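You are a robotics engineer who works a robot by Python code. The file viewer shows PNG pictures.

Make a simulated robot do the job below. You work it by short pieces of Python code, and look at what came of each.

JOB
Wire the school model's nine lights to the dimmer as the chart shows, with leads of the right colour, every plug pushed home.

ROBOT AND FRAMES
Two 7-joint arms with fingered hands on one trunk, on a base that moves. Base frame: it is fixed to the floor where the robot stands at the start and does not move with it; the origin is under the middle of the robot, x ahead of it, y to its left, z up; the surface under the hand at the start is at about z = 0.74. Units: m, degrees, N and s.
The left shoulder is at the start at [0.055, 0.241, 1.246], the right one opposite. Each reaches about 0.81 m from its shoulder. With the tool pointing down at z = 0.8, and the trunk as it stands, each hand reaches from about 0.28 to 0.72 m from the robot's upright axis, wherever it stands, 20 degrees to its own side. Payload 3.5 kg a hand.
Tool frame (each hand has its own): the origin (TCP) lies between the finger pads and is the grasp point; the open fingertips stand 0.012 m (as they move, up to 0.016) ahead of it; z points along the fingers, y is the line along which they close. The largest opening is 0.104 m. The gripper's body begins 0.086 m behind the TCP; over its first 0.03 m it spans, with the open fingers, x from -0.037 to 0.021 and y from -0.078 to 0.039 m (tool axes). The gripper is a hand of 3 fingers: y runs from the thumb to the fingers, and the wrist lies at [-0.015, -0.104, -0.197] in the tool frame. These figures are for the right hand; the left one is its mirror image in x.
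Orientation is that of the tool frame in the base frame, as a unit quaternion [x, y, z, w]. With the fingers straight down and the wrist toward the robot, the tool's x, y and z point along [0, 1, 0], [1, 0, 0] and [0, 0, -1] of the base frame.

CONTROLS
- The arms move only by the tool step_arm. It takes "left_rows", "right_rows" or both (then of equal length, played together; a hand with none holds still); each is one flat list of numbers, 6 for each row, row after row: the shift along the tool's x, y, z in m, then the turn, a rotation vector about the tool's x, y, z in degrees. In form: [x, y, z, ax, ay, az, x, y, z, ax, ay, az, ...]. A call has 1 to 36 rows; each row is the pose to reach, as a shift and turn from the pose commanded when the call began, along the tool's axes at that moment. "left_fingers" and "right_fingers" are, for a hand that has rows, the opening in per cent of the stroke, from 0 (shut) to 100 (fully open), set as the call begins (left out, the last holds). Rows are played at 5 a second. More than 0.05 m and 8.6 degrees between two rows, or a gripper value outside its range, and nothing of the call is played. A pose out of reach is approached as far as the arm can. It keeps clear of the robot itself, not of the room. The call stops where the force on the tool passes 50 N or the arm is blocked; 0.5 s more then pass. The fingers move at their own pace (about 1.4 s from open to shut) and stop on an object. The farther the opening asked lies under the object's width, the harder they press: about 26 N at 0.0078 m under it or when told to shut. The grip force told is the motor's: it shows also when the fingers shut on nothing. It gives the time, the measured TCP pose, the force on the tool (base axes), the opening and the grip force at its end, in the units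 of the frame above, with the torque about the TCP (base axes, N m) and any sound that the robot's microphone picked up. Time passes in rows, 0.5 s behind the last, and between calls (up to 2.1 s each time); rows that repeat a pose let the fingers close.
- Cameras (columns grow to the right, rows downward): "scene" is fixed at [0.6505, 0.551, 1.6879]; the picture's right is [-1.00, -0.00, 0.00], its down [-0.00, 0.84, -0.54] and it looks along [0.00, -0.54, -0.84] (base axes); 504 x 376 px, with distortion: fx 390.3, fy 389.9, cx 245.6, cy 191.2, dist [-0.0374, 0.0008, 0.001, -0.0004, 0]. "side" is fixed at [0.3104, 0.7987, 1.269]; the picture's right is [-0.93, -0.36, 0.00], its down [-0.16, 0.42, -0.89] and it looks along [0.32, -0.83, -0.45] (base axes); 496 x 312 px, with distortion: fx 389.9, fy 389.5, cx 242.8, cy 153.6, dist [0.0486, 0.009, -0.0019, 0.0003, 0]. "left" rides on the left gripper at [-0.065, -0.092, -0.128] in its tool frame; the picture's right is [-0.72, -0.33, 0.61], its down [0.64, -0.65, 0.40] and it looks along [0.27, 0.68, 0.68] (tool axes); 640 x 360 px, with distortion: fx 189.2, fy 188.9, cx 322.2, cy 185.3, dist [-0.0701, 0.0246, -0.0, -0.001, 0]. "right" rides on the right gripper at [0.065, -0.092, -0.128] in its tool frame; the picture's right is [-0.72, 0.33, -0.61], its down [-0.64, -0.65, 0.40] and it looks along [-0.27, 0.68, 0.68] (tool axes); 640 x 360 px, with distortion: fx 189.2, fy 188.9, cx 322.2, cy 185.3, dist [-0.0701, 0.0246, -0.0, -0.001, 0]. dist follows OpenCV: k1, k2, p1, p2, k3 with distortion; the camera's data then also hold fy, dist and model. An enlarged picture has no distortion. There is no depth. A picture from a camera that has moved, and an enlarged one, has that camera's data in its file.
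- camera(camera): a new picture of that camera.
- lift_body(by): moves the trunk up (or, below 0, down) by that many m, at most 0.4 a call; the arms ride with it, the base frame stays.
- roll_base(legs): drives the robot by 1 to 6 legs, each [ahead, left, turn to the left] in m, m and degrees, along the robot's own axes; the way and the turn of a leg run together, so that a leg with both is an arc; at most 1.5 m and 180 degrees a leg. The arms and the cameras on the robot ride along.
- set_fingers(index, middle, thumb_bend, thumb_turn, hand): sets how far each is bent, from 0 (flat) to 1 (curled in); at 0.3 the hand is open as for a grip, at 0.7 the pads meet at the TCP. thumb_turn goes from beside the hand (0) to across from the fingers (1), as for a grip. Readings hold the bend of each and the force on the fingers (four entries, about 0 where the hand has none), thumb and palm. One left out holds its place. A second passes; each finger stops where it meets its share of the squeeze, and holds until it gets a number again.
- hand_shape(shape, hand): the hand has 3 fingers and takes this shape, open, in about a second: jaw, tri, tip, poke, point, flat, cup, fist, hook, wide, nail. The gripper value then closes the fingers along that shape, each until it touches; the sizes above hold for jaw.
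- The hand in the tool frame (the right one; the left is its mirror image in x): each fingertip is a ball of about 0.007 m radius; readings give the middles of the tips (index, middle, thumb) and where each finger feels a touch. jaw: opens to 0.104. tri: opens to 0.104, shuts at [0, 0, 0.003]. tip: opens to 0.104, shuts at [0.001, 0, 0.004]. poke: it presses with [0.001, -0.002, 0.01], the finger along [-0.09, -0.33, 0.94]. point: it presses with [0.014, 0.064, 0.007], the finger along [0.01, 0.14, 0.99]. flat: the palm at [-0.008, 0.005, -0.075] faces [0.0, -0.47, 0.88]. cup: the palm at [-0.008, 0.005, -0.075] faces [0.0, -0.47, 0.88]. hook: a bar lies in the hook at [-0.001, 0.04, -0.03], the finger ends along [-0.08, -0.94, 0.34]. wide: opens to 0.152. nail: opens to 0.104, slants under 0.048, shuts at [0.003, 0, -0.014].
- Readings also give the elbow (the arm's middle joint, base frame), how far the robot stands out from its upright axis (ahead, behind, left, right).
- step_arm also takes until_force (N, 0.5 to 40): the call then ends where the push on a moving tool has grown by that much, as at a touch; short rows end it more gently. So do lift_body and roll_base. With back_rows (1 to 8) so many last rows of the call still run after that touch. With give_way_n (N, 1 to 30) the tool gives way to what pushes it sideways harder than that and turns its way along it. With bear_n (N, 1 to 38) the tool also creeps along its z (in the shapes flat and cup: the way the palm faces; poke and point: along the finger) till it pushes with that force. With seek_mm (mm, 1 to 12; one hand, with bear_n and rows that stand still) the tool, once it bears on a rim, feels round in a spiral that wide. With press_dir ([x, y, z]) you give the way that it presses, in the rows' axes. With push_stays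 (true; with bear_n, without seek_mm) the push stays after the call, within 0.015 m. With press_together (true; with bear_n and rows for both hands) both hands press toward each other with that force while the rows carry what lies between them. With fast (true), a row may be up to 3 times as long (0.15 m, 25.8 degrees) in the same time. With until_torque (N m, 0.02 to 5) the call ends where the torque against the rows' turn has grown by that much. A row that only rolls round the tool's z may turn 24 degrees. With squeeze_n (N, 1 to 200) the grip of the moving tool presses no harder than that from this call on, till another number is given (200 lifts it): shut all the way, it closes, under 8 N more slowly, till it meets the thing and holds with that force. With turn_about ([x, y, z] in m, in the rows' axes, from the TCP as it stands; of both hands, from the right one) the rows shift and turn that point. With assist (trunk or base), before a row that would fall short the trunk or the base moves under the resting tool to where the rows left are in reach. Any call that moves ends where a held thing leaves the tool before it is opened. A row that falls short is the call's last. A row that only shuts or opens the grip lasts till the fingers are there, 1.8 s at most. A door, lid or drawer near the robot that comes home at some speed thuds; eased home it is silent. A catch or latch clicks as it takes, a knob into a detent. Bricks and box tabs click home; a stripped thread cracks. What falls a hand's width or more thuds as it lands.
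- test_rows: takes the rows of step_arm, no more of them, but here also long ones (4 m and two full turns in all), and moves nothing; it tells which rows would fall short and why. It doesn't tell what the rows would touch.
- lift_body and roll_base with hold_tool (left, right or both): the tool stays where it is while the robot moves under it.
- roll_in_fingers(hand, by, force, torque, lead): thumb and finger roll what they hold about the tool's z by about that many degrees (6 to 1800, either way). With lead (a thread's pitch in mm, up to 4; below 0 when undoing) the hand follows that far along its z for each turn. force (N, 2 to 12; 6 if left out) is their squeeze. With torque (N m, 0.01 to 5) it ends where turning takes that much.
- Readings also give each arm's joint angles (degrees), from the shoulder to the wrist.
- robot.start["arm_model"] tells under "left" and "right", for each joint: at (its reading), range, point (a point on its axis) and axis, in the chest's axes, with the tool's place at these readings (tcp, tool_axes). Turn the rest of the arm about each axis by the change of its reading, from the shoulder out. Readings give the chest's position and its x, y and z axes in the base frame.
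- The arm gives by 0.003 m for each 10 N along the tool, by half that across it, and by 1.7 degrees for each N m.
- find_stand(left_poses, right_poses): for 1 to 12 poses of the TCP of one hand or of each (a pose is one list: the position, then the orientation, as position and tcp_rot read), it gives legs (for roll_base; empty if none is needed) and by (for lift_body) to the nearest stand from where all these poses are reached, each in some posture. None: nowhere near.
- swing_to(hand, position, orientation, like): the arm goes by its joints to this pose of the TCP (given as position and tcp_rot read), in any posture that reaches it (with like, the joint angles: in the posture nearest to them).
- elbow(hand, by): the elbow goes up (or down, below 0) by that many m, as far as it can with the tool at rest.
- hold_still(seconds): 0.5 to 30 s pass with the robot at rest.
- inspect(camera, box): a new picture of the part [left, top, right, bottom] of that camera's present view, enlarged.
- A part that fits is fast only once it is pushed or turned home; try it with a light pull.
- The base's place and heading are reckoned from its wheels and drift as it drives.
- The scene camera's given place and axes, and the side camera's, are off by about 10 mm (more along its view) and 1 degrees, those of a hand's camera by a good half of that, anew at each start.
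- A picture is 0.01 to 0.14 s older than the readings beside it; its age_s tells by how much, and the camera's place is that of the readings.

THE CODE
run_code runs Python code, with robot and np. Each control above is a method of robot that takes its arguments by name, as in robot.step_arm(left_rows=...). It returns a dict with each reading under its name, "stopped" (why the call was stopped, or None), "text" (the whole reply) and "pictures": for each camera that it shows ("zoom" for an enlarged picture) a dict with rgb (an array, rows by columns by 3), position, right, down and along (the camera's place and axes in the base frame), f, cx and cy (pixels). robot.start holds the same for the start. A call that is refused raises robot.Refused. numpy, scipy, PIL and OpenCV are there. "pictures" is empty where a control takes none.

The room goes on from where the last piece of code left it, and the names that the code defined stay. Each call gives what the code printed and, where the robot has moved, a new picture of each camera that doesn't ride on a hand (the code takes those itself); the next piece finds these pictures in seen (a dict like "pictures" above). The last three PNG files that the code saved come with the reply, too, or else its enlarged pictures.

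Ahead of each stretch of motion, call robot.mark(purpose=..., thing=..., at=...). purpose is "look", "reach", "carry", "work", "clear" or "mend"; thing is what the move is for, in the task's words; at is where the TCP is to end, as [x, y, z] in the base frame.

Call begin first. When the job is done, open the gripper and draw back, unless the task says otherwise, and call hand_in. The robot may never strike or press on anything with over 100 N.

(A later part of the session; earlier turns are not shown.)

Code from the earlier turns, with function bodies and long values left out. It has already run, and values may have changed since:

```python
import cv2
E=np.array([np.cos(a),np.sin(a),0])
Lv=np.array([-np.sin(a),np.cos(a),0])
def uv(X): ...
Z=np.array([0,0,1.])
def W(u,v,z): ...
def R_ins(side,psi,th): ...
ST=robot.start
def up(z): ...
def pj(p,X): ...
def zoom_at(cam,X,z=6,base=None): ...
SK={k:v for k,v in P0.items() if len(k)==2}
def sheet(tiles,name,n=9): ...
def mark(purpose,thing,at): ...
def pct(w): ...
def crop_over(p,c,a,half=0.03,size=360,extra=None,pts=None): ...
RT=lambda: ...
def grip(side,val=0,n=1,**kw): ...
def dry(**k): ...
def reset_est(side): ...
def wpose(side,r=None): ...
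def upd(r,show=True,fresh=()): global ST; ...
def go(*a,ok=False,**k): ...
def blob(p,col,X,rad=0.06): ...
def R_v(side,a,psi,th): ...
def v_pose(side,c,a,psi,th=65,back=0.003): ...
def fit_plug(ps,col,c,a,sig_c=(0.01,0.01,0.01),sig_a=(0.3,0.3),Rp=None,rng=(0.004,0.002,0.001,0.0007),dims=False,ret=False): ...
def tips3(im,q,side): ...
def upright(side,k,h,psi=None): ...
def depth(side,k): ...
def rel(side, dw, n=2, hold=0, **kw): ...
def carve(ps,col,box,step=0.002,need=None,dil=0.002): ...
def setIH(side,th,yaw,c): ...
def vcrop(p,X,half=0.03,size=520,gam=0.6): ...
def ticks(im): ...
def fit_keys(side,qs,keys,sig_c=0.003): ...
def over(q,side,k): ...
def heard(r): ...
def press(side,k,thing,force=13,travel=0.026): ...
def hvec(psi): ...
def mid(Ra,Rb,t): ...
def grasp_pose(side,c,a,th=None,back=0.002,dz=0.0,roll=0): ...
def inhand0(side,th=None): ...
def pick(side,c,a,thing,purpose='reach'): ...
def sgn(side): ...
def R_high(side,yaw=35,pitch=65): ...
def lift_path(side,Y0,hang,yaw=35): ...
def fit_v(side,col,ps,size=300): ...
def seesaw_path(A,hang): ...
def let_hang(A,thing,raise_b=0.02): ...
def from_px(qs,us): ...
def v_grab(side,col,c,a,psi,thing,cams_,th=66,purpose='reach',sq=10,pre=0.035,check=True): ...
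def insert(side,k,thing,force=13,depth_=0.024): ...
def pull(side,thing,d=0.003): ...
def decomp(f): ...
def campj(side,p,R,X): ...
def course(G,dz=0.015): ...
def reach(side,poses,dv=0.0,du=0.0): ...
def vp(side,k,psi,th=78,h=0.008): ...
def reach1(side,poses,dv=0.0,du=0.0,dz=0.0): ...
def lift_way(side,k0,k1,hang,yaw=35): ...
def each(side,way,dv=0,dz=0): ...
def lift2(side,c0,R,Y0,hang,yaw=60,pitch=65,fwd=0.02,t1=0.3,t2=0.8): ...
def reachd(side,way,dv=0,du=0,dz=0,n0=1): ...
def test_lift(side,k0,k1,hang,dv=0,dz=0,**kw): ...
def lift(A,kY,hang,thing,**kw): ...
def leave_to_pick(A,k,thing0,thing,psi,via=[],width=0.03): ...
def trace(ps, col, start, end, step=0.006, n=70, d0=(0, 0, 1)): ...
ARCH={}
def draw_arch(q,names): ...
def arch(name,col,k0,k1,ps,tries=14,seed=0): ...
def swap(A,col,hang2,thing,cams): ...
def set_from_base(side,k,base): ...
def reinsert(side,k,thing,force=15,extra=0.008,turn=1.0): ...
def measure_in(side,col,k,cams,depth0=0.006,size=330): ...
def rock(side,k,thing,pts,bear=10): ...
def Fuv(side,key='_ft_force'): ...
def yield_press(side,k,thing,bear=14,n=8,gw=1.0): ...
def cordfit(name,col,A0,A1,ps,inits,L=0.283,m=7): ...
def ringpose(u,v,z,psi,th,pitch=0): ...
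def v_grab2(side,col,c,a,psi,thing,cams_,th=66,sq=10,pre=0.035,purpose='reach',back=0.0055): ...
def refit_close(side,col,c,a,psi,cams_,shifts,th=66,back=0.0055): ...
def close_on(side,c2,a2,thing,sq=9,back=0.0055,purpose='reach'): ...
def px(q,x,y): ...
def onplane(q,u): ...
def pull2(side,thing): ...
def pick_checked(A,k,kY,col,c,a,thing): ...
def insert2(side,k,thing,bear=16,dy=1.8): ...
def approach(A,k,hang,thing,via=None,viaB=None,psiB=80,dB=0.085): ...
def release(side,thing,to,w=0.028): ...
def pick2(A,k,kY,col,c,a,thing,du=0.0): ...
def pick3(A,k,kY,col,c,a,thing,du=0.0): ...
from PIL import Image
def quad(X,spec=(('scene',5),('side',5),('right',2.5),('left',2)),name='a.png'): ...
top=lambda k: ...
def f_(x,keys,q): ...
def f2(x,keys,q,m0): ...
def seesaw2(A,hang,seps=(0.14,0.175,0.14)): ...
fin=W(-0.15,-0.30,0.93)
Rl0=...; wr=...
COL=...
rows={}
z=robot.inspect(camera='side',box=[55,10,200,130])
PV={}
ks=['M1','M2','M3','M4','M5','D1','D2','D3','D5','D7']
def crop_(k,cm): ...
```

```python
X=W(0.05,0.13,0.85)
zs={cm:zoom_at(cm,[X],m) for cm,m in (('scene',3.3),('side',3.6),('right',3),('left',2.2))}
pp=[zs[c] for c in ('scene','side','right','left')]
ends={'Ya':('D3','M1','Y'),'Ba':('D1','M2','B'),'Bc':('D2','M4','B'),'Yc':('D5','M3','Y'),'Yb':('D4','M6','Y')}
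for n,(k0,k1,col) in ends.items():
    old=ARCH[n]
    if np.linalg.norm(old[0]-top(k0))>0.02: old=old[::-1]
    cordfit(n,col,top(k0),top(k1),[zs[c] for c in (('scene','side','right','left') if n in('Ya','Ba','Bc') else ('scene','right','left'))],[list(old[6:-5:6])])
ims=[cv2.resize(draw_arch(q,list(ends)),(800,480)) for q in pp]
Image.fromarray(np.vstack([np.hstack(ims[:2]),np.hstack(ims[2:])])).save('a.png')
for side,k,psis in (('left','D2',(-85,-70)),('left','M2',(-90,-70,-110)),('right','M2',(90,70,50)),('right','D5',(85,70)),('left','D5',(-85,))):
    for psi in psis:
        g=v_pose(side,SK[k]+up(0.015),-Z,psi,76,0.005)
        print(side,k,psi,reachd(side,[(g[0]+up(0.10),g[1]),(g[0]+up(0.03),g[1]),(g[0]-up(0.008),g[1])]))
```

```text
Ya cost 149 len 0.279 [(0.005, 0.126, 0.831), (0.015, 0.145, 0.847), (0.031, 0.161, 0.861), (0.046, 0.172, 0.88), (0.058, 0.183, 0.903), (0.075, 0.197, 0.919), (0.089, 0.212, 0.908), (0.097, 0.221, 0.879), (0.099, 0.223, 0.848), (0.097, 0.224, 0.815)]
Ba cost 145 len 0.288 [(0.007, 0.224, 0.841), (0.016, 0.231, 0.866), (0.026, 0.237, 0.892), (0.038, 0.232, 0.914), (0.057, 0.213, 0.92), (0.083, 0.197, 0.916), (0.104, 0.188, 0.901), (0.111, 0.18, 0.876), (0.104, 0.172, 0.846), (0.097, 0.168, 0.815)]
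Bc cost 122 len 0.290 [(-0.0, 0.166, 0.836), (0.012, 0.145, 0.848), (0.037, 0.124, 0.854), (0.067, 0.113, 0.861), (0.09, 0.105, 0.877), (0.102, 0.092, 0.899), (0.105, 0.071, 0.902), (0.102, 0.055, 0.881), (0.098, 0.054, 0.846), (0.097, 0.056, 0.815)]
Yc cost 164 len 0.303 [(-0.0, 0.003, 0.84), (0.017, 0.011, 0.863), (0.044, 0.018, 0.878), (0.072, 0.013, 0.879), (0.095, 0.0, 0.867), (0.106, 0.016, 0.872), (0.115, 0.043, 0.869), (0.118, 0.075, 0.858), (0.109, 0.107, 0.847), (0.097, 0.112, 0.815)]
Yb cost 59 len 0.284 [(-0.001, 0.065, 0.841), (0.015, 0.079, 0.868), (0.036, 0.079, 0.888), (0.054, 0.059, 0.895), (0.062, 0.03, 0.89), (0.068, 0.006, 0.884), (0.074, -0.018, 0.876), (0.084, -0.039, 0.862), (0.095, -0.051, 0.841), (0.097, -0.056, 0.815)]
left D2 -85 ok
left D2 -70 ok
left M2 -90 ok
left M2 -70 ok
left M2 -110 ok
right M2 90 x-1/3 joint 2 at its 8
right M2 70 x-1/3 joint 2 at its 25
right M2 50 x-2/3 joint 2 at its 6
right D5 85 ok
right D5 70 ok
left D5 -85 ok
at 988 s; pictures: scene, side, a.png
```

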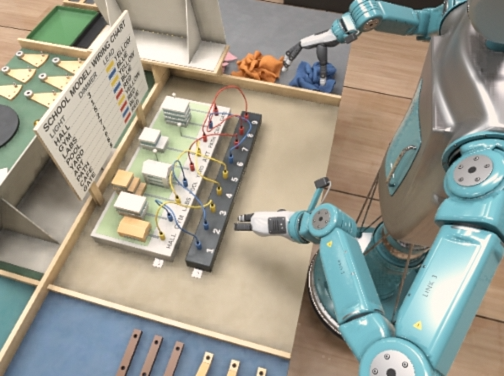

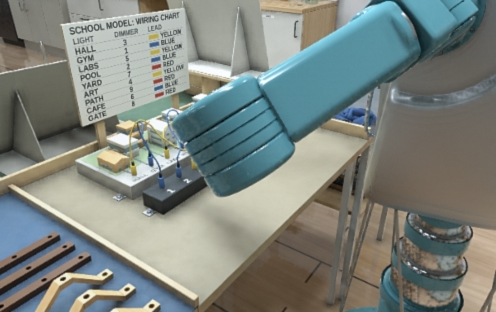

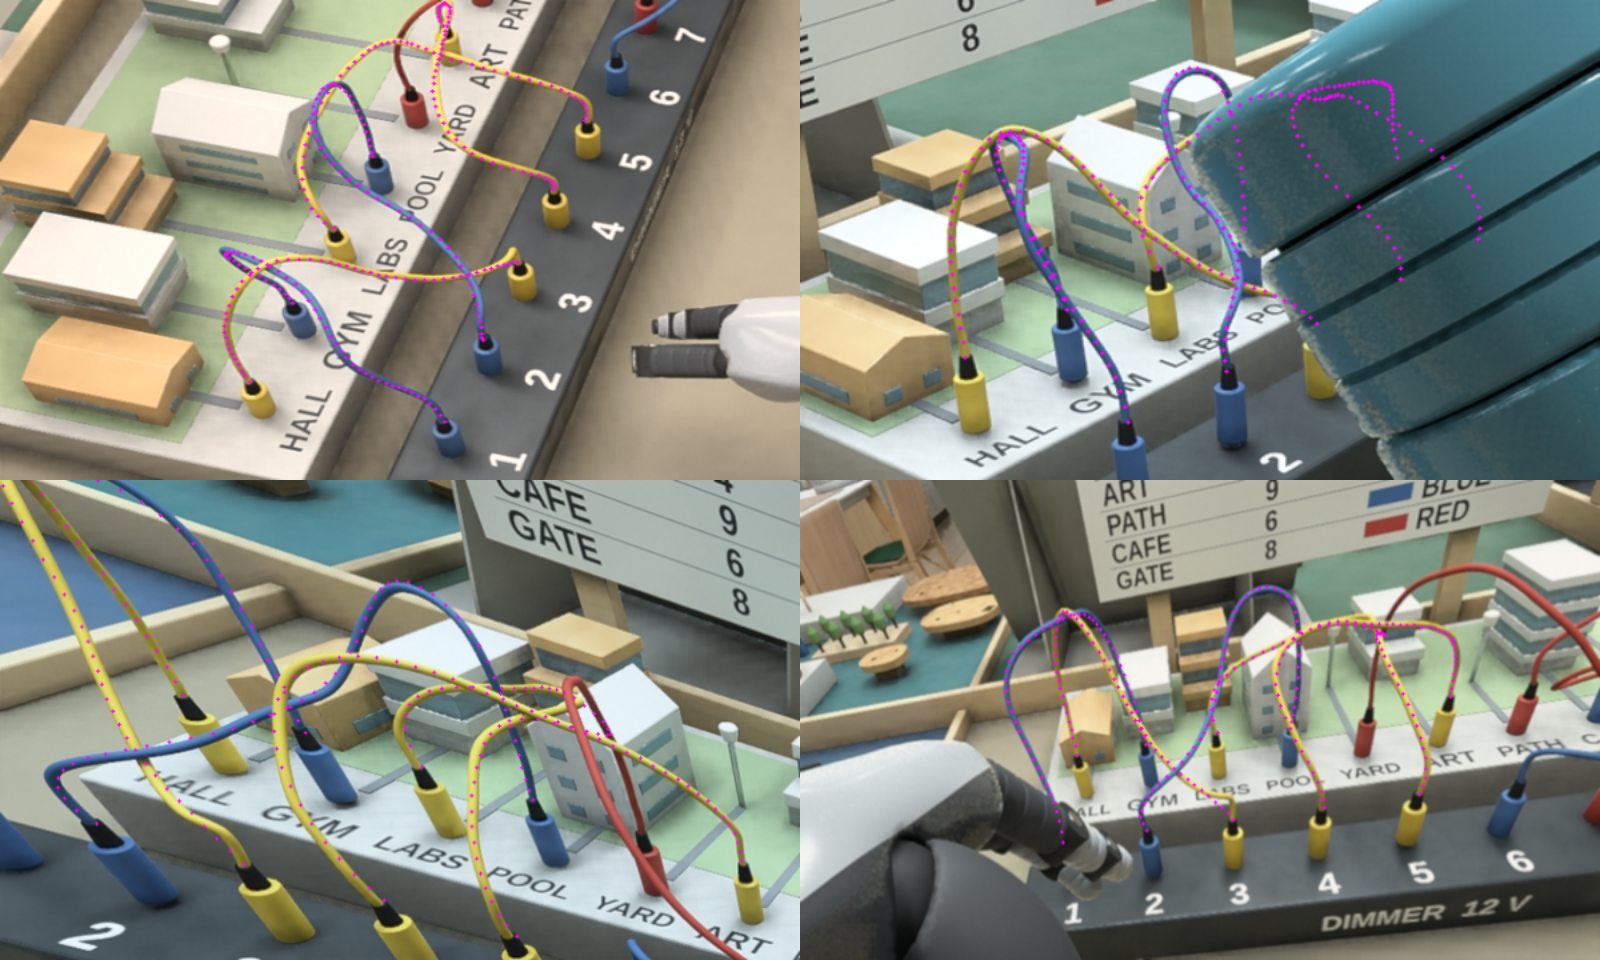

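```python
def enter_front(side,k,psi,h,thing,lat=0.020,back=0.004,pre=[],th=76):
    s=sgn(side); c=SK[k]+up(h); g=v_pose(side,c,-Z,psi,th,back); p,R=g; R0=wpose(side)[1]
    far=(p-0.075*E+s*lat*Lv+up(0.028),R)
    w0=[(x,mid(R0,R,t)) for x,t in pre]+[far]
    w1=[(p-0.03*E+s*lat*Lv+up(0.026),R),(p-0.005*E+s*(lat-0.001)*Lv+up(0.021),R),(p+s*0.008*Lv+up(0.009),R),g]
    t=dry(**{side:w0+w1},dp=0.02,da=6); print(t); assert 'every row' in t
    mark('reach',thing,p)
    go(**{side:w0,side[0]+'f':pct(0.026)},dp=0.022,da=6,nmin=6,show=False)
    r=go(**{side:w1},dp=0.01,until_force=2.5); print(r['stopped'],heard(r))
    return g
def see_plug(side,k,col,h,cams):
    c=SK[k]+up(h); ps=[zoom_at(cm,[c],6 if cm!=side else 5) for cm in cams]; p,R=wpose(side)
    c2,a2,info=fit_plug(ps[:1],col,c,-Z,sig_c=(0.002,0.002,0.0004),sig_a=(0.03,0.03),Rp=RT(),rng=(0.003,0.0015,0.001,0.0006))
    print('hand cam: plug - expected (u,v,z)',np.round((c2-c)@RT()*1e3,1),info['n'],'in tool',np.round(R.T@(c2-p)*1e3,1))
    return c2,[crop_over(ps[0],c2,a2,size=400,half=0.04)]+[crop_over(q,c,-Z,size=400,half=0.04) for q in ps[1:]]
thing='blue plug in dimmer socket 2'
gD=enter_front('left','D2',-85,0.0152,thing)
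c2,tl=see_plug('left','D2','B',0.0152,('left','right','scene','side'))
sheet(tl,'a.png',4)
```

```text
10 rows: every row is in reach
t=998.1
 left pinch uvz=[0.     0.1675 0.7995] F=[ 0.5 -0.5 -0.6] w=0.0245 g=0.1
 right pinch uvz=[-0.1503 -0.2994  0.9274] F=[ 0.4 -0.2  0. ] w=0.0971 g=0.1
None []
hand cam: plug - expected (u,v,z) [-0.8 -0.1  0. ] [53] in tool [ 1.5 -0.8  8.1]
at 1003 s; pictures: scene, side, a.png
```

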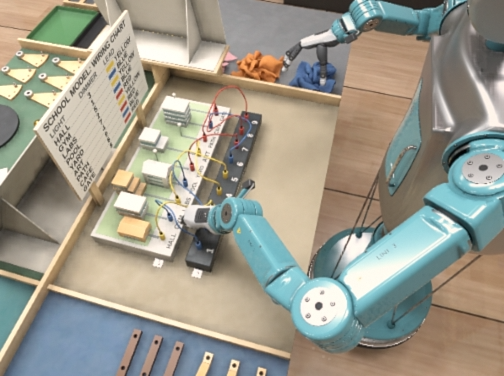

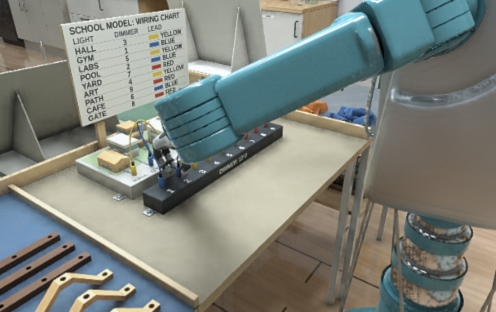

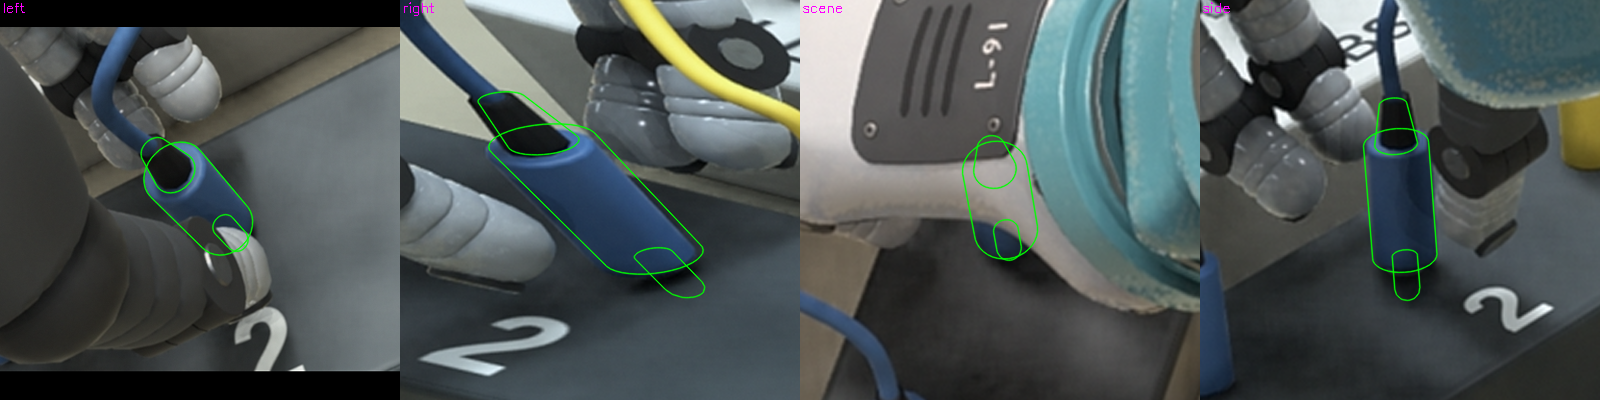

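```python
def height(k,cams):
    out=[];tl=[]
    for cm in cams:
        q=zoom_at(cm,[SK[k]+up(0.0126)],6); best=None
        for h0 in (0.0126,0.015):
            try: c2,a2,info=fit_plug([q],COL[k],SK[k]+up(h0),-Z,sig_c=(0.0004,0.0004,0.003),sig_a=(0.03,0.03),Rp=RT(),rng=(0.002,0.001,0.0006))
            except Exception as e: continue
            if best is None or info['n'][0]>best[0]: best=(info['n'][0],(c2-SK[k])[2]*1e3)
        out.append('%s %s'%(cm,'--' if best is None else '%.1f (%d)'%(best[1],best[0])))
        im=vcrop(q,SK[k]+up(0.010),half=0.024,size=400,gam=0.7)['rgb'].copy(); cv2.putText(im,k+' '+cm,(3,16),0,0.6,(255,0,255),1); tl.append(im)
    print(k,' | '.join(out)); return tl
p,R=wpose('left'); y=R[:,1].copy(); y[2]=0
tgt=p+(c2-SK['D2'])*[1,1,0]*0.8-y*0.0018
mark('work',thing,tgt-up(0.003))
r=go(left=[(tgt,R)],lf=0,hold=6,squeeze_n=10,test=False)
print(r['left_fingertips'],r['left_finger forces'],r['left_width'])
ok,r=rock('left','D2',thing,[(0,0)]*6,bear=16)
print(ST['left_fingertips'],ST['left_touch'])
tl=height('D2',('side','right','left'))
Image.fromarray(np.hstack(tl)).save('a.png')
```

```text
t=1005.1
 left pinch uvz=[-0.0026  0.1674  0.7996] F=[-0.2 -0.   0.1] w=0.0062 g=6.7
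 right pinch uvz=[-0.1503 -0.2994  0.9274] F=[-0.3 -0.   0.2] w=0.0971 g=0.1
  >> left_touch: [[-0.0053, 0.006, 0.003], [0.0048, 0.0066, 0.0077], [-0.0004, -0.0053, 0.0028]]
[[-0.0088, 0.0102, 0.0039], [0.009, 0.0106, 0.0039], [-0.0011, -0.0113, 0.0028]] [2.8, 4.4, 0.0, 0.1, 6.1, 0.0] 0.0062
D2 sank 9.4 F [-2.   1.  12.7] [3.6, 9.9, 0.1, 0.0, 12.3, 0.0] [] None
[[-0.0085, 0.0081, 0.0045], [0.0094, 0.0079, 0.0028], [-0.0011, -0.0108, 0.0031]] [[-0.0052, 0.0046, 0.0017], [0.0082, 0.0052, 0.0082], [0.0, -0.0061, 0.0031]]
D2 side 14.4 (45) | right 12.8 (26) | left 14.8 (40)
at 1012 s; pictures: scene, side, a.png
```

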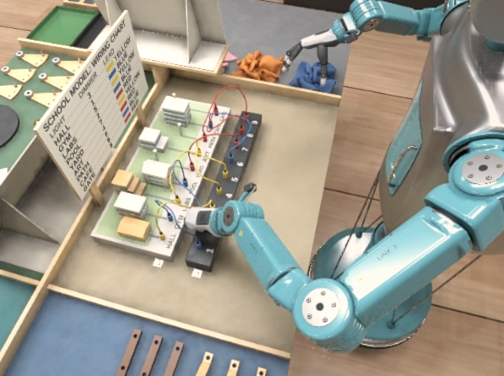

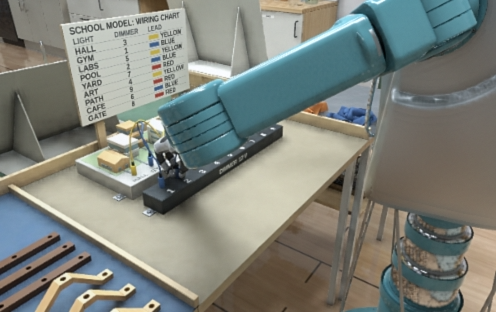

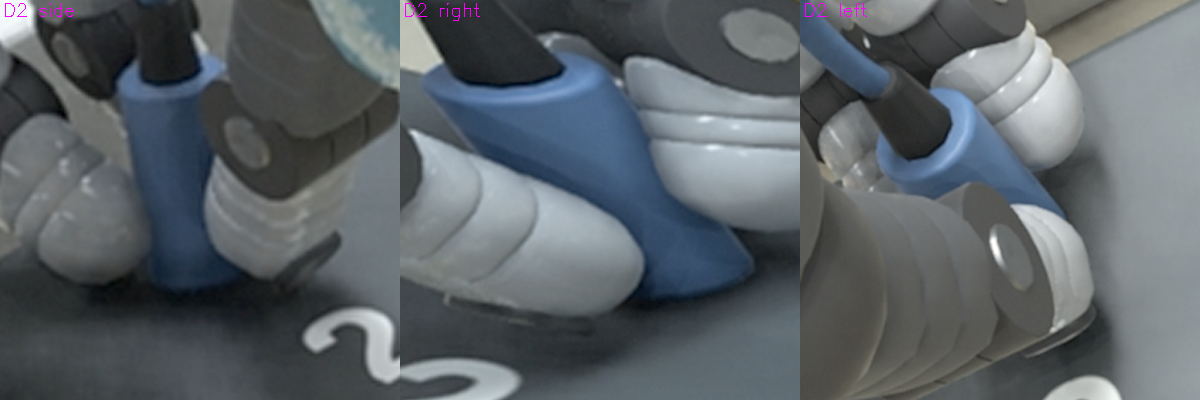

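```python
pull2('left',thing)
print(ST['left_fingertips'],ST['left_finger forces'])
tl=height('D2',('side','right','left'))
Image.fromarray(np.hstack(tl)).save('a.png')
```

```text
pull [-0.2 -0.3 -0.1] []
pull [ 0.1 -0.1 -0.8] []
[[-0.0098, 0.0083, 0.0042], [0.0084, 0.0098, 0.0043], [0.0025, -0.0098, 0.0019]] [3.9, 6.1, 0.1, 0.0, 7.1, 0.1]
D2 side 13.7 (51) | right 13.5 (71) | left 14.2 (34)
at 1019 s; pictures: scene, side, a.png
```

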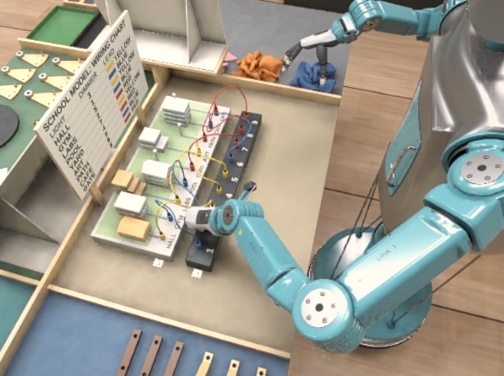

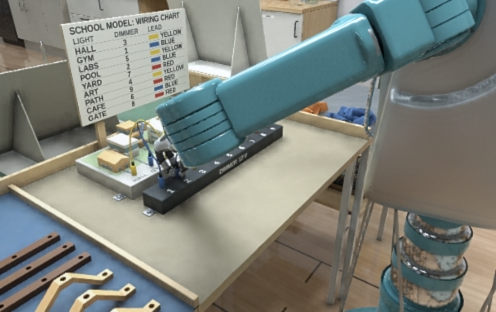

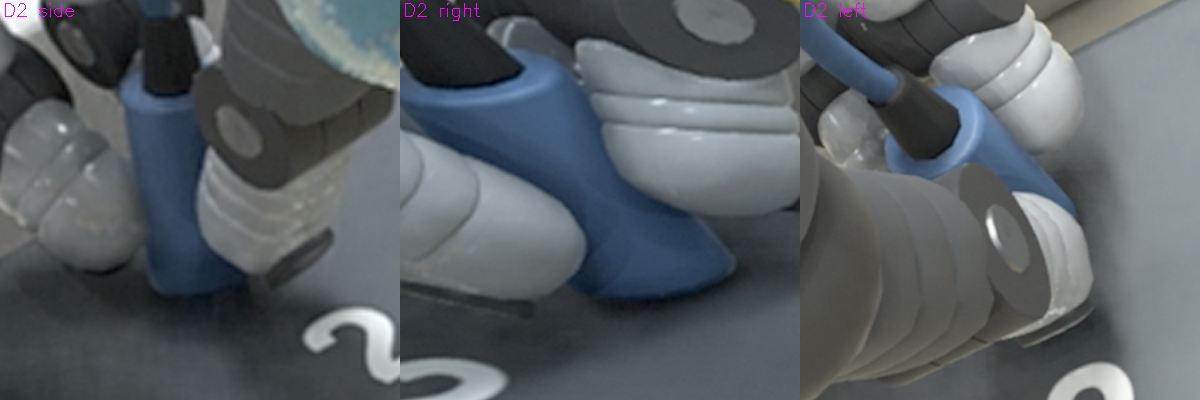

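```python
r=rel('left',up(0.0028),n=1,hold=2); upd(r,False); reset_est('left'); print('pull',Fuv('left','_mean force'),heard(r))
tl=height('D2',('side','right','left'))
Image.fromarray(np.hstack(tl)).save('a.png')
```

```text
pull [-0.3  0.6 -0.1] []
D2 side 14.0 (58) | right 13.8 (78) | left 14.3 (29)
at 1027 s; pictures: scene, side, a.png
```

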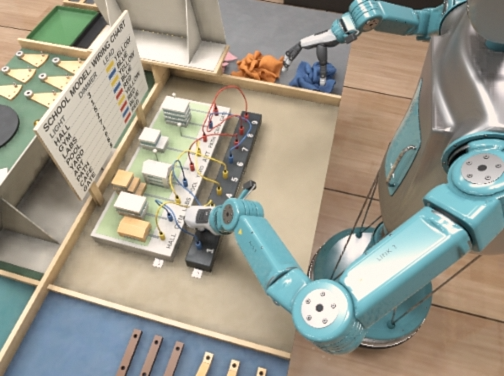

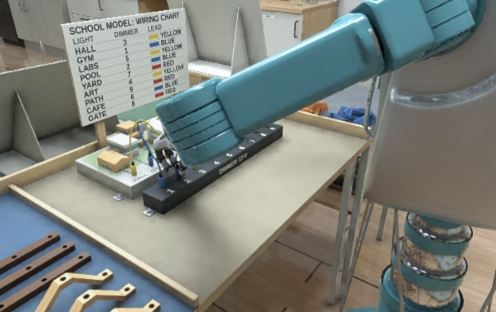

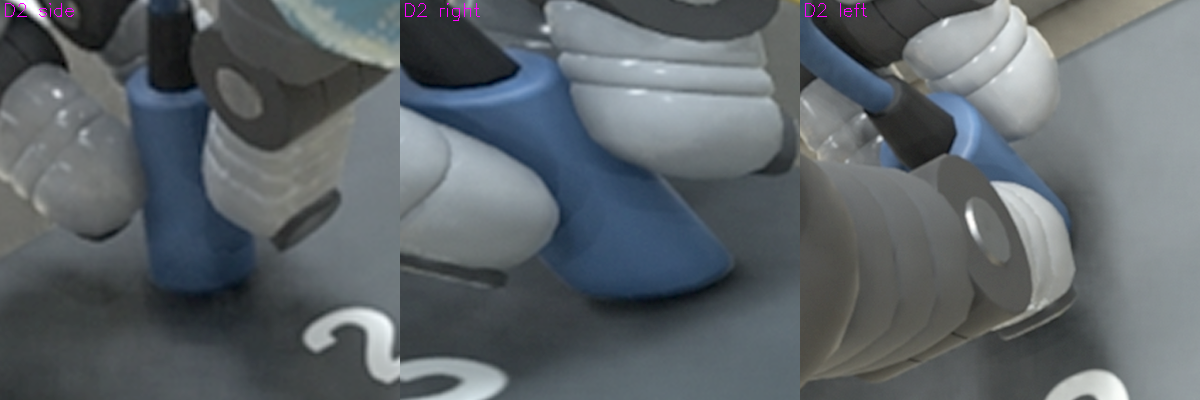

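```python
print(ST['left_fingertips'],ST['left_finger forces'],ST['left_width'],ST['left_touch'])
p,R=wpose('left'); print(np.round(uv(p),4))
# side pictures of the hand to read its outline
X=p+R@np.array([0,-0.01,-0.05])
qs=[vcrop(zoom_at(cm,[X],m),X,half=0.11,size=760,gam=0.8) for cm,m in (('right',3),('scene',4))]
def dots(q):
    im=q['rgb'].copy()
    for y in np.arange(-0.10,0.061,0.02):
        for z in np.arange(-0.14,0.021,0.02):
            u=pj(q,p+R@np.array([0,y,z]))[0]; cv2.circle(im,(int(u[0]),int(u[1])),2,(255,0,0) if abs(y)<1e-6 or abs(z)<1e-6 else (255,0,255),-1)
    return im
Image.fromarray(np.hstack([dots(q) for q in qs])).save('a.png')
```

```text
[[-0.0098, 0.0083, 0.0042], [0.0094, 0.0092, 0.0041], [-0.0004, -0.0117, 0.0028]] [2.5, 4.4, 0.0, 0.0, 4.9, 0.0] 0.0044 [[-0.0048, 0.0053, 0.0034], [0.006, 0.0048, 0.0061], [0.0003, -0.0059, 0.0025]]
[-0.0018  0.1689  0.8012]
at 1031 s; pictures: a.png
```

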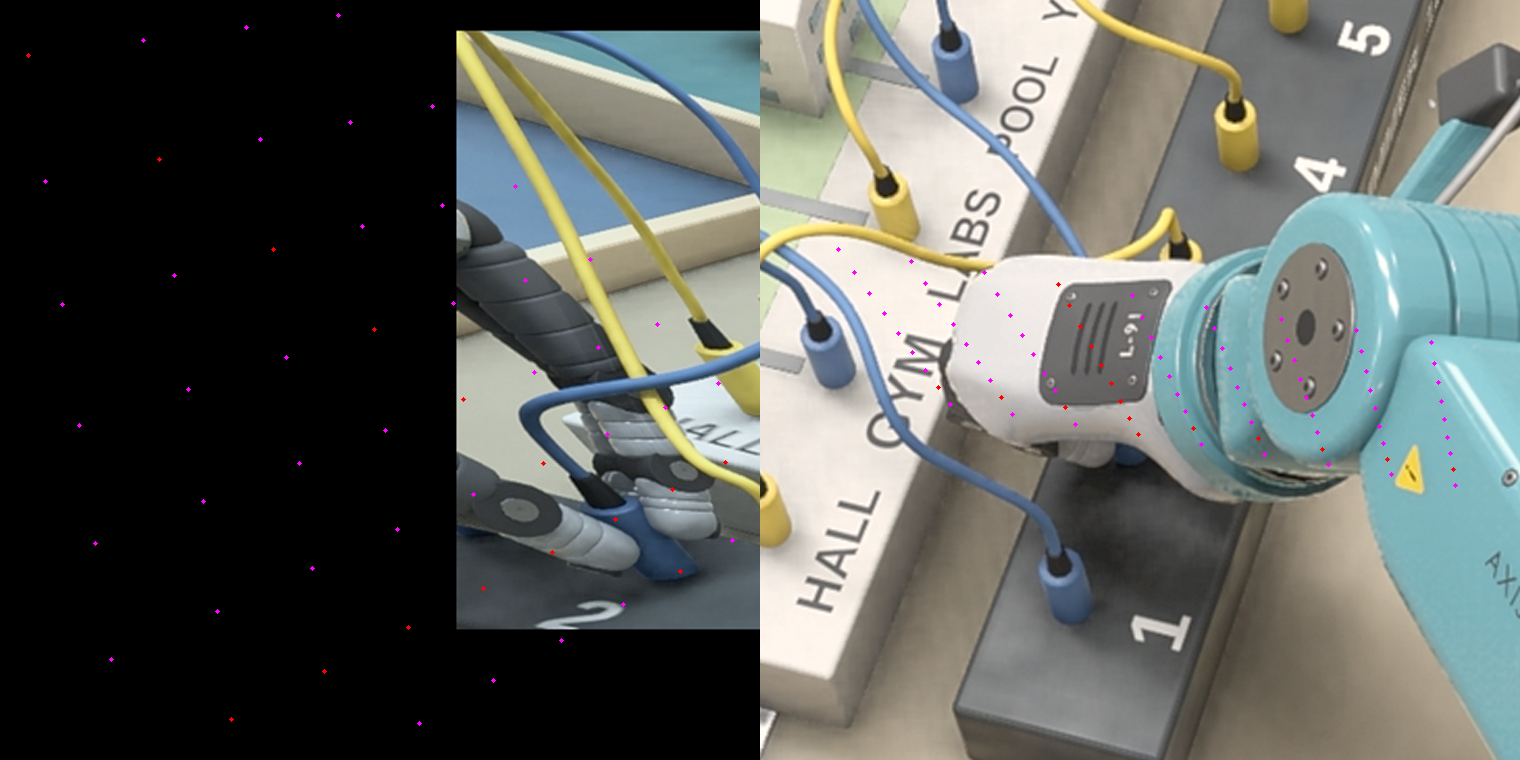

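```python
def shoulder_pose(side,k,proud,psi,off=np.zeros(3),th=88):
    p,R=v_pose(side,SK[k]+off+up(0.0258+proud+0.0095),-Z,psi,th,0.0); y=R[:,1].copy(); y[2]=0
    return p-y*0.0012,R
def shoulder_press(side,k,thing,bear=18,n=7):
    p,R=wpose(side); mark('work',thing,p-up(0.004))
    r=go(**{side:[(p,R)],side[0]+'f':0},hold=5,squeeze_n=10,test=False,show=False)
    print('shut',r[side+'_fingertips'],r[side+'_finger forces'],r[side+'_width'],np.round(Fuv(side),1))
    ok,r=rock(side,k,thing,[(0,0)]*n,bear=bear)
    print(ST[side+'_fingertips'],ST[side+'_touch'])
offD=(c2-SK['D2'])*[1,1,0]*0.8
gS=shoulder_pose('left','D2',0.001,-85,offD); p,R=wpose('left')
mark('work',thing,gS[0])
grip('left',pct(0.02),n=2)
r=go(left=[(p+up(0.008),mid(R,gS[1],0.4)),gS],dp=0.008,da=4,until_force=2.5); print(r['stopped'])
shoulder_press('left','D2',thing)
tl=height('D2',('side','right','left'))
Image.fromarray(np.hstack(tl)).save('a.png')
```

```text
t=1034.0
 left pinch uvz=[-0.0017  0.1681  0.7978] F=[-0.  -0.  -1.1] w=0.0185 g=0.0
 right pinch uvz=[-0.1503 -0.2994  0.9274] F=[ 0.  -0.1  0. ] w=0.0971 g=0.0
t=1036.1
 left pinch uvz=[-0.0014  0.1671  0.8159] F=[ 0.7  0.1 -0.7] w=0.0185 g=0.0
 right pinch uvz=[-0.1503 -0.2994  0.9274] F=[-0.1 -0.  -0.7] w=0.0971 g=0.0
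None
shut [[-0.0081, 0.0001, 0.0035], [0.009, 0.003, 0.0022], [-0.0013, -0.0028, 0.0024]] [0.0, 1.6, 0.0, 0.0, 6.6, 0.0] 0.0001 [-1.3  0.3  1.4]
D2 sank 4.5 F [-6.9  1.5 17.3] [0.0, 7.0, 0.1, 0.0, 18.9, 0.0] [] None
[[-0.0087, 0.0015, 0.0031], [0.0098, 0.002, 0.0001], [-0.0008, -0.0008, 0.0023]] [None, [0.0041, 0.004, 0.0039], [0.0003, 0.0019, 0.0053]]
D2 side 15.6 (50) | right 13.3 (33) | left 15.6 (38)
at 1045 s; pictures: scene, side, a.png
```

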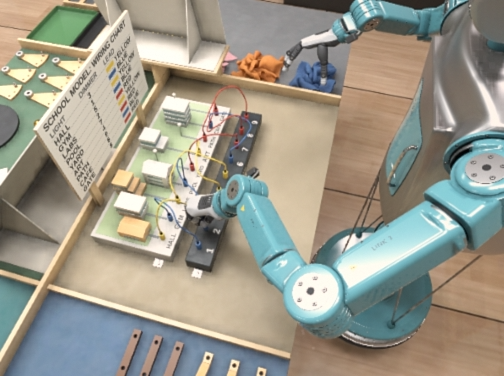

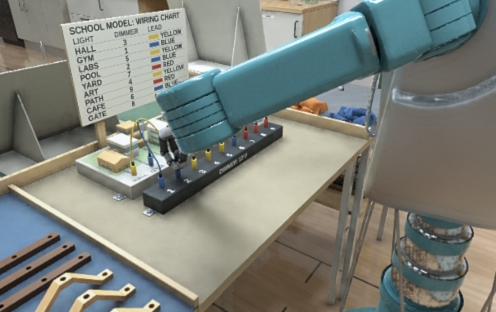

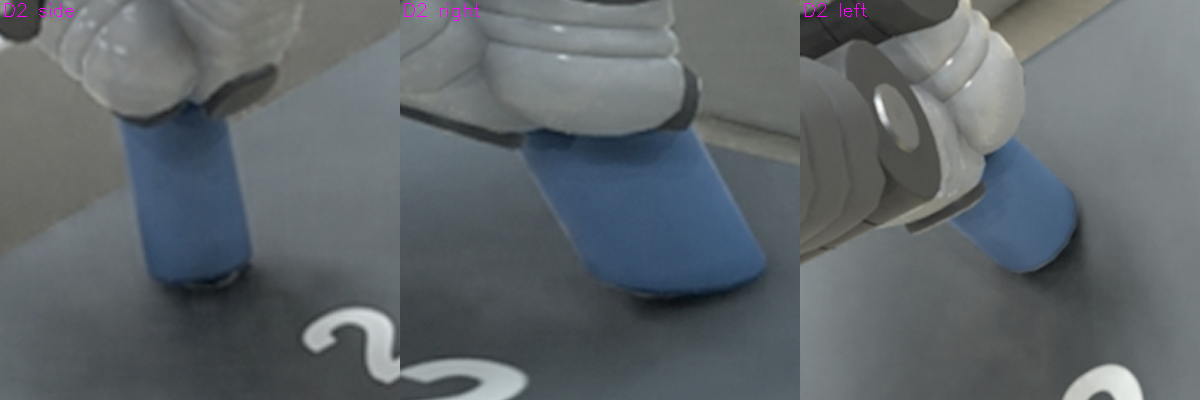

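```python
p,R=wpose('left'); mark('clear',thing,p+up(0.008))
r=rel('left',up(0.011)-0.002*E,n=2,hold=1); upd(r,False); reset_est('left'); print(np.round(Fuv('left'),1),heard(r))
r=grip('left',pct(0.026),n=2); print(heard(r))
tl=height('D2',('side','right','left'))
Image.fromarray(np.hstack(tl)).save('a.png')
```

```text
[-2.5 -0.6 -0.1] []
t=1048.5
 left pinch uvz=[-0.0044  0.1679  0.8118] F=[-1.  -0.   0.1] w=0.0249 g=0.0
 right pinch uvz=[-0.1503 -0.2994  0.9274] F=[0.1 0.1 0. ] w=0.0971 g=0.1
[]
D2 side 14.4 (96) | right 13.6 (132) | left 14.8 (68)
at 1053 s; pictures: scene, side, a.png
```

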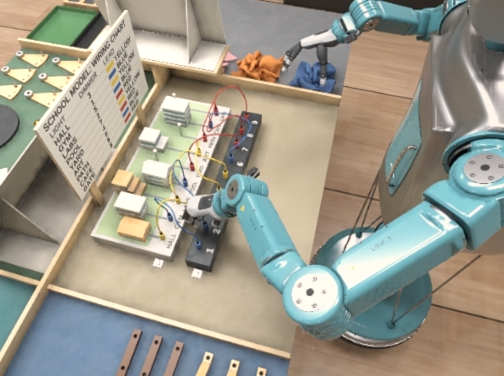

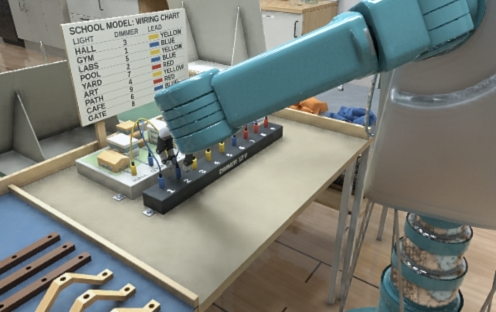

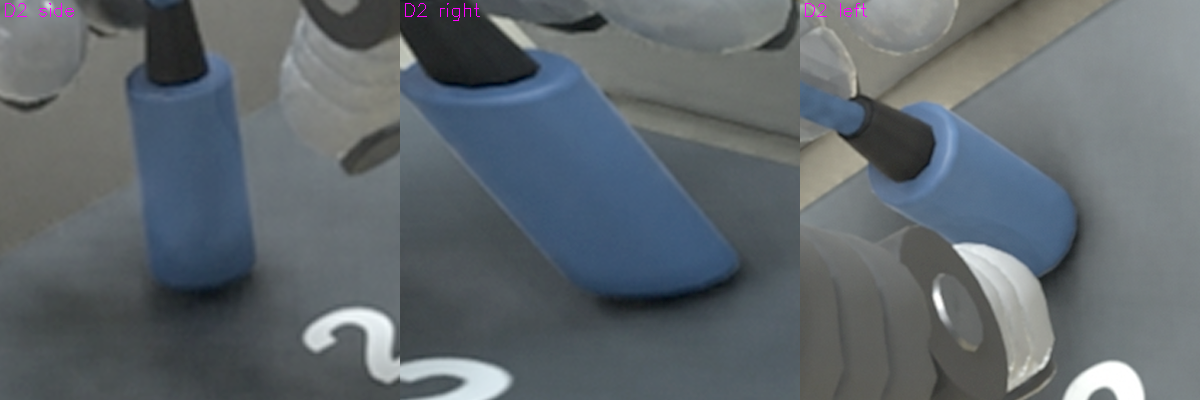

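```python
def v_press(side,k,psi,h,thing,off,th=80,back=0.006,sq=16,bear=20,n=7,move=True):
    p,R=v_pose(side,SK[k]+off+up(h),-Z,psi,th,back); y=R[:,1].copy(); y[2]=0; p=p-y*0.002
    mark('work',thing,p-up(0.004))
    if move:
        r=go(**{side:[(p,R)]},dp=0.006,da=4,until_force=2.5,show=False); assert r['stopped'] is None,r['stopped']
    r=go(**{side:[(p,R)],side[0]+'f':0},hold=6,squeeze_n=sq,test=False,show=False)
    print('shut',r[side+'_fingertips'],r[side+'_finger forces'],r[side+'_width'],np.round(Fuv(side),1))
    yield_press(side,k,thing,bear=bear,n=n,gw=1.0)
    print(ST[side+'_fingertips'],ST[side+'_finger forces'],ST[side+'_touch'])
v_press('left','D2',-85,0.0141,thing,offD)
tl=height('D2',('side','right','left'))
Image.fromarray(np.hstack(tl)).save('a.png')
```

```text
shut [[-0.009, 0.0069, 0.0038], [0.0094, 0.0104, 0.0043], [0.0, -0.0099, 0.0023]] [4.4, 7.8, 0.1, 0.0, 10.0, 0.1] 0.0044 [ 0.5  0.4 -0.5]
D2 moved [ 2.3 -2.2 -6.2] turned [-0.2 -0.9 -0.2] F [-1.2  0.1 17.1] [7.5, 14.9, 0.0, 0.0, 16.9, 0.0] [] None t 1059.1
[[-0.0085, 0.005, 0.0023], [0.0088, 0.0089, 0.0038], [-0.003, -0.0092, 0.0028]] [7.5, 14.9, 0.0, 0.0, 16.9, 0.0] [[-0.004, 0.0027, 0.0021], [0.0067, 0.0057, 0.0049], [-0.0009, -0.0055, 0.003]]
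D2 side 13.5 (60) | right 12.5 (35) | left 15.1 (12)
at 1064 s; pictures: scene, side, a.png
```

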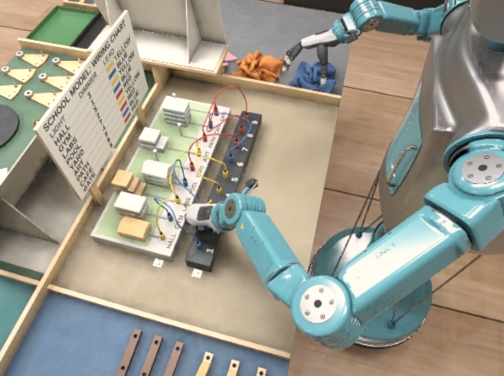

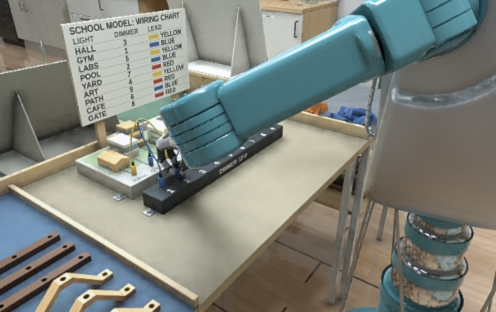

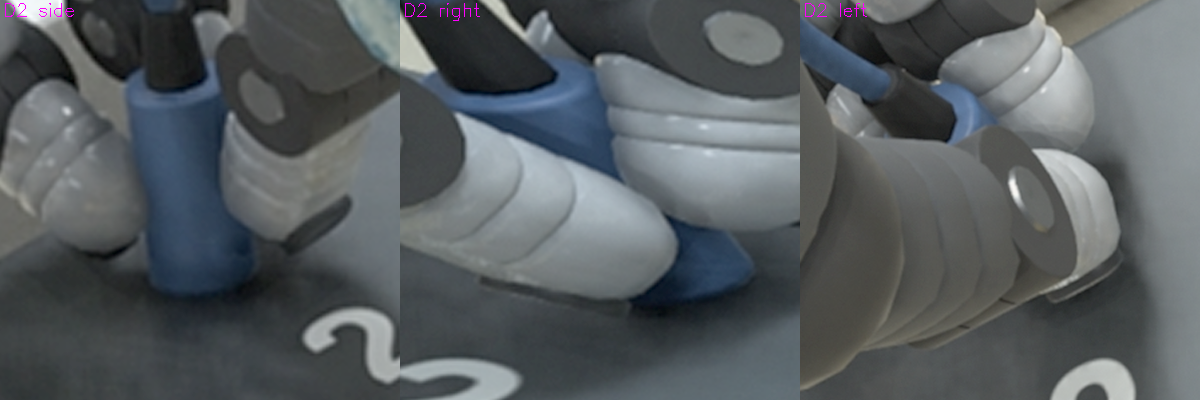

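```python
def unload_open(side,thing,to,w=0.026):
    Fz=Fuv(side)[2]; mark('clear',thing,to)
    r=rel(side,up(0.00045*max(Fz,0)),n=2,hold=1); upd(r,False); reset_est(side); print('unloaded',Fuv(side),heard(r))
    r=grip(side,pct(w),n=2); print(heard(r))
def leave_front(side,k,lat=0.02):
    s=sgn(side); p,R=wpose(side); q=SK[k]+up(0.0185)-R@np.array([0,0,0.0037]); q[2]=max(q[2],p[2]-0.002)
    r=go(**{side:[(q+up(0.011)+s*0.010*Lv,R),(q+up(0.023)+s*lat*Lv-0.004*E,R),(q+up(0.027)+s*lat*Lv-0.03*E,R),(q+up(0.03)+s*lat*Lv-0.07*E,R)]},dp=0.01,until_force=2.5)
    print(r['stopped'],heard(r)); return r
unload_open('left',thing,W(-0.07,0.188,0.83))
r=leave_front('left','D2')
tl=height('D2',('side','right','left'))
Image.fromarray(np.hstack(tl)).save('a.png')
X=W(0.07,0.16,0.85)
zs=quad(X,spec=(('scene',4.5),('side',4.5),('right',3.5),('left',1.8)),name='b.png')
```

```text
unloaded [ 0.5 -1.   5.8] []
t=1067.6
 left pinch uvz=[-0.0017  0.1649  0.7934] F=[-0.1 -0.1  0.3] w=0.0260 g=0.0
 right pinch uvz=[-0.1503 -0.2994  0.9274] F=[-0.2 -0.1 -0. ] w=0.0971 g=0.1
[]
t=1072.9
 left pinch uvz=[-0.0725  0.1912  0.8255] F=[ 0.7 -0.6 -0.2] w=0.0260 g=0.0
 right pinch uvz=[-0.1503 -0.2994  0.9274] F=[-0.5  0.4 -1.2] w=0.0971 g=0.1
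None []
D2 side 12.8 (45) | right 12.7 (129) | left 13.7 (40)
at 1083 s; pictures: scene, side, a.png, b.png
```

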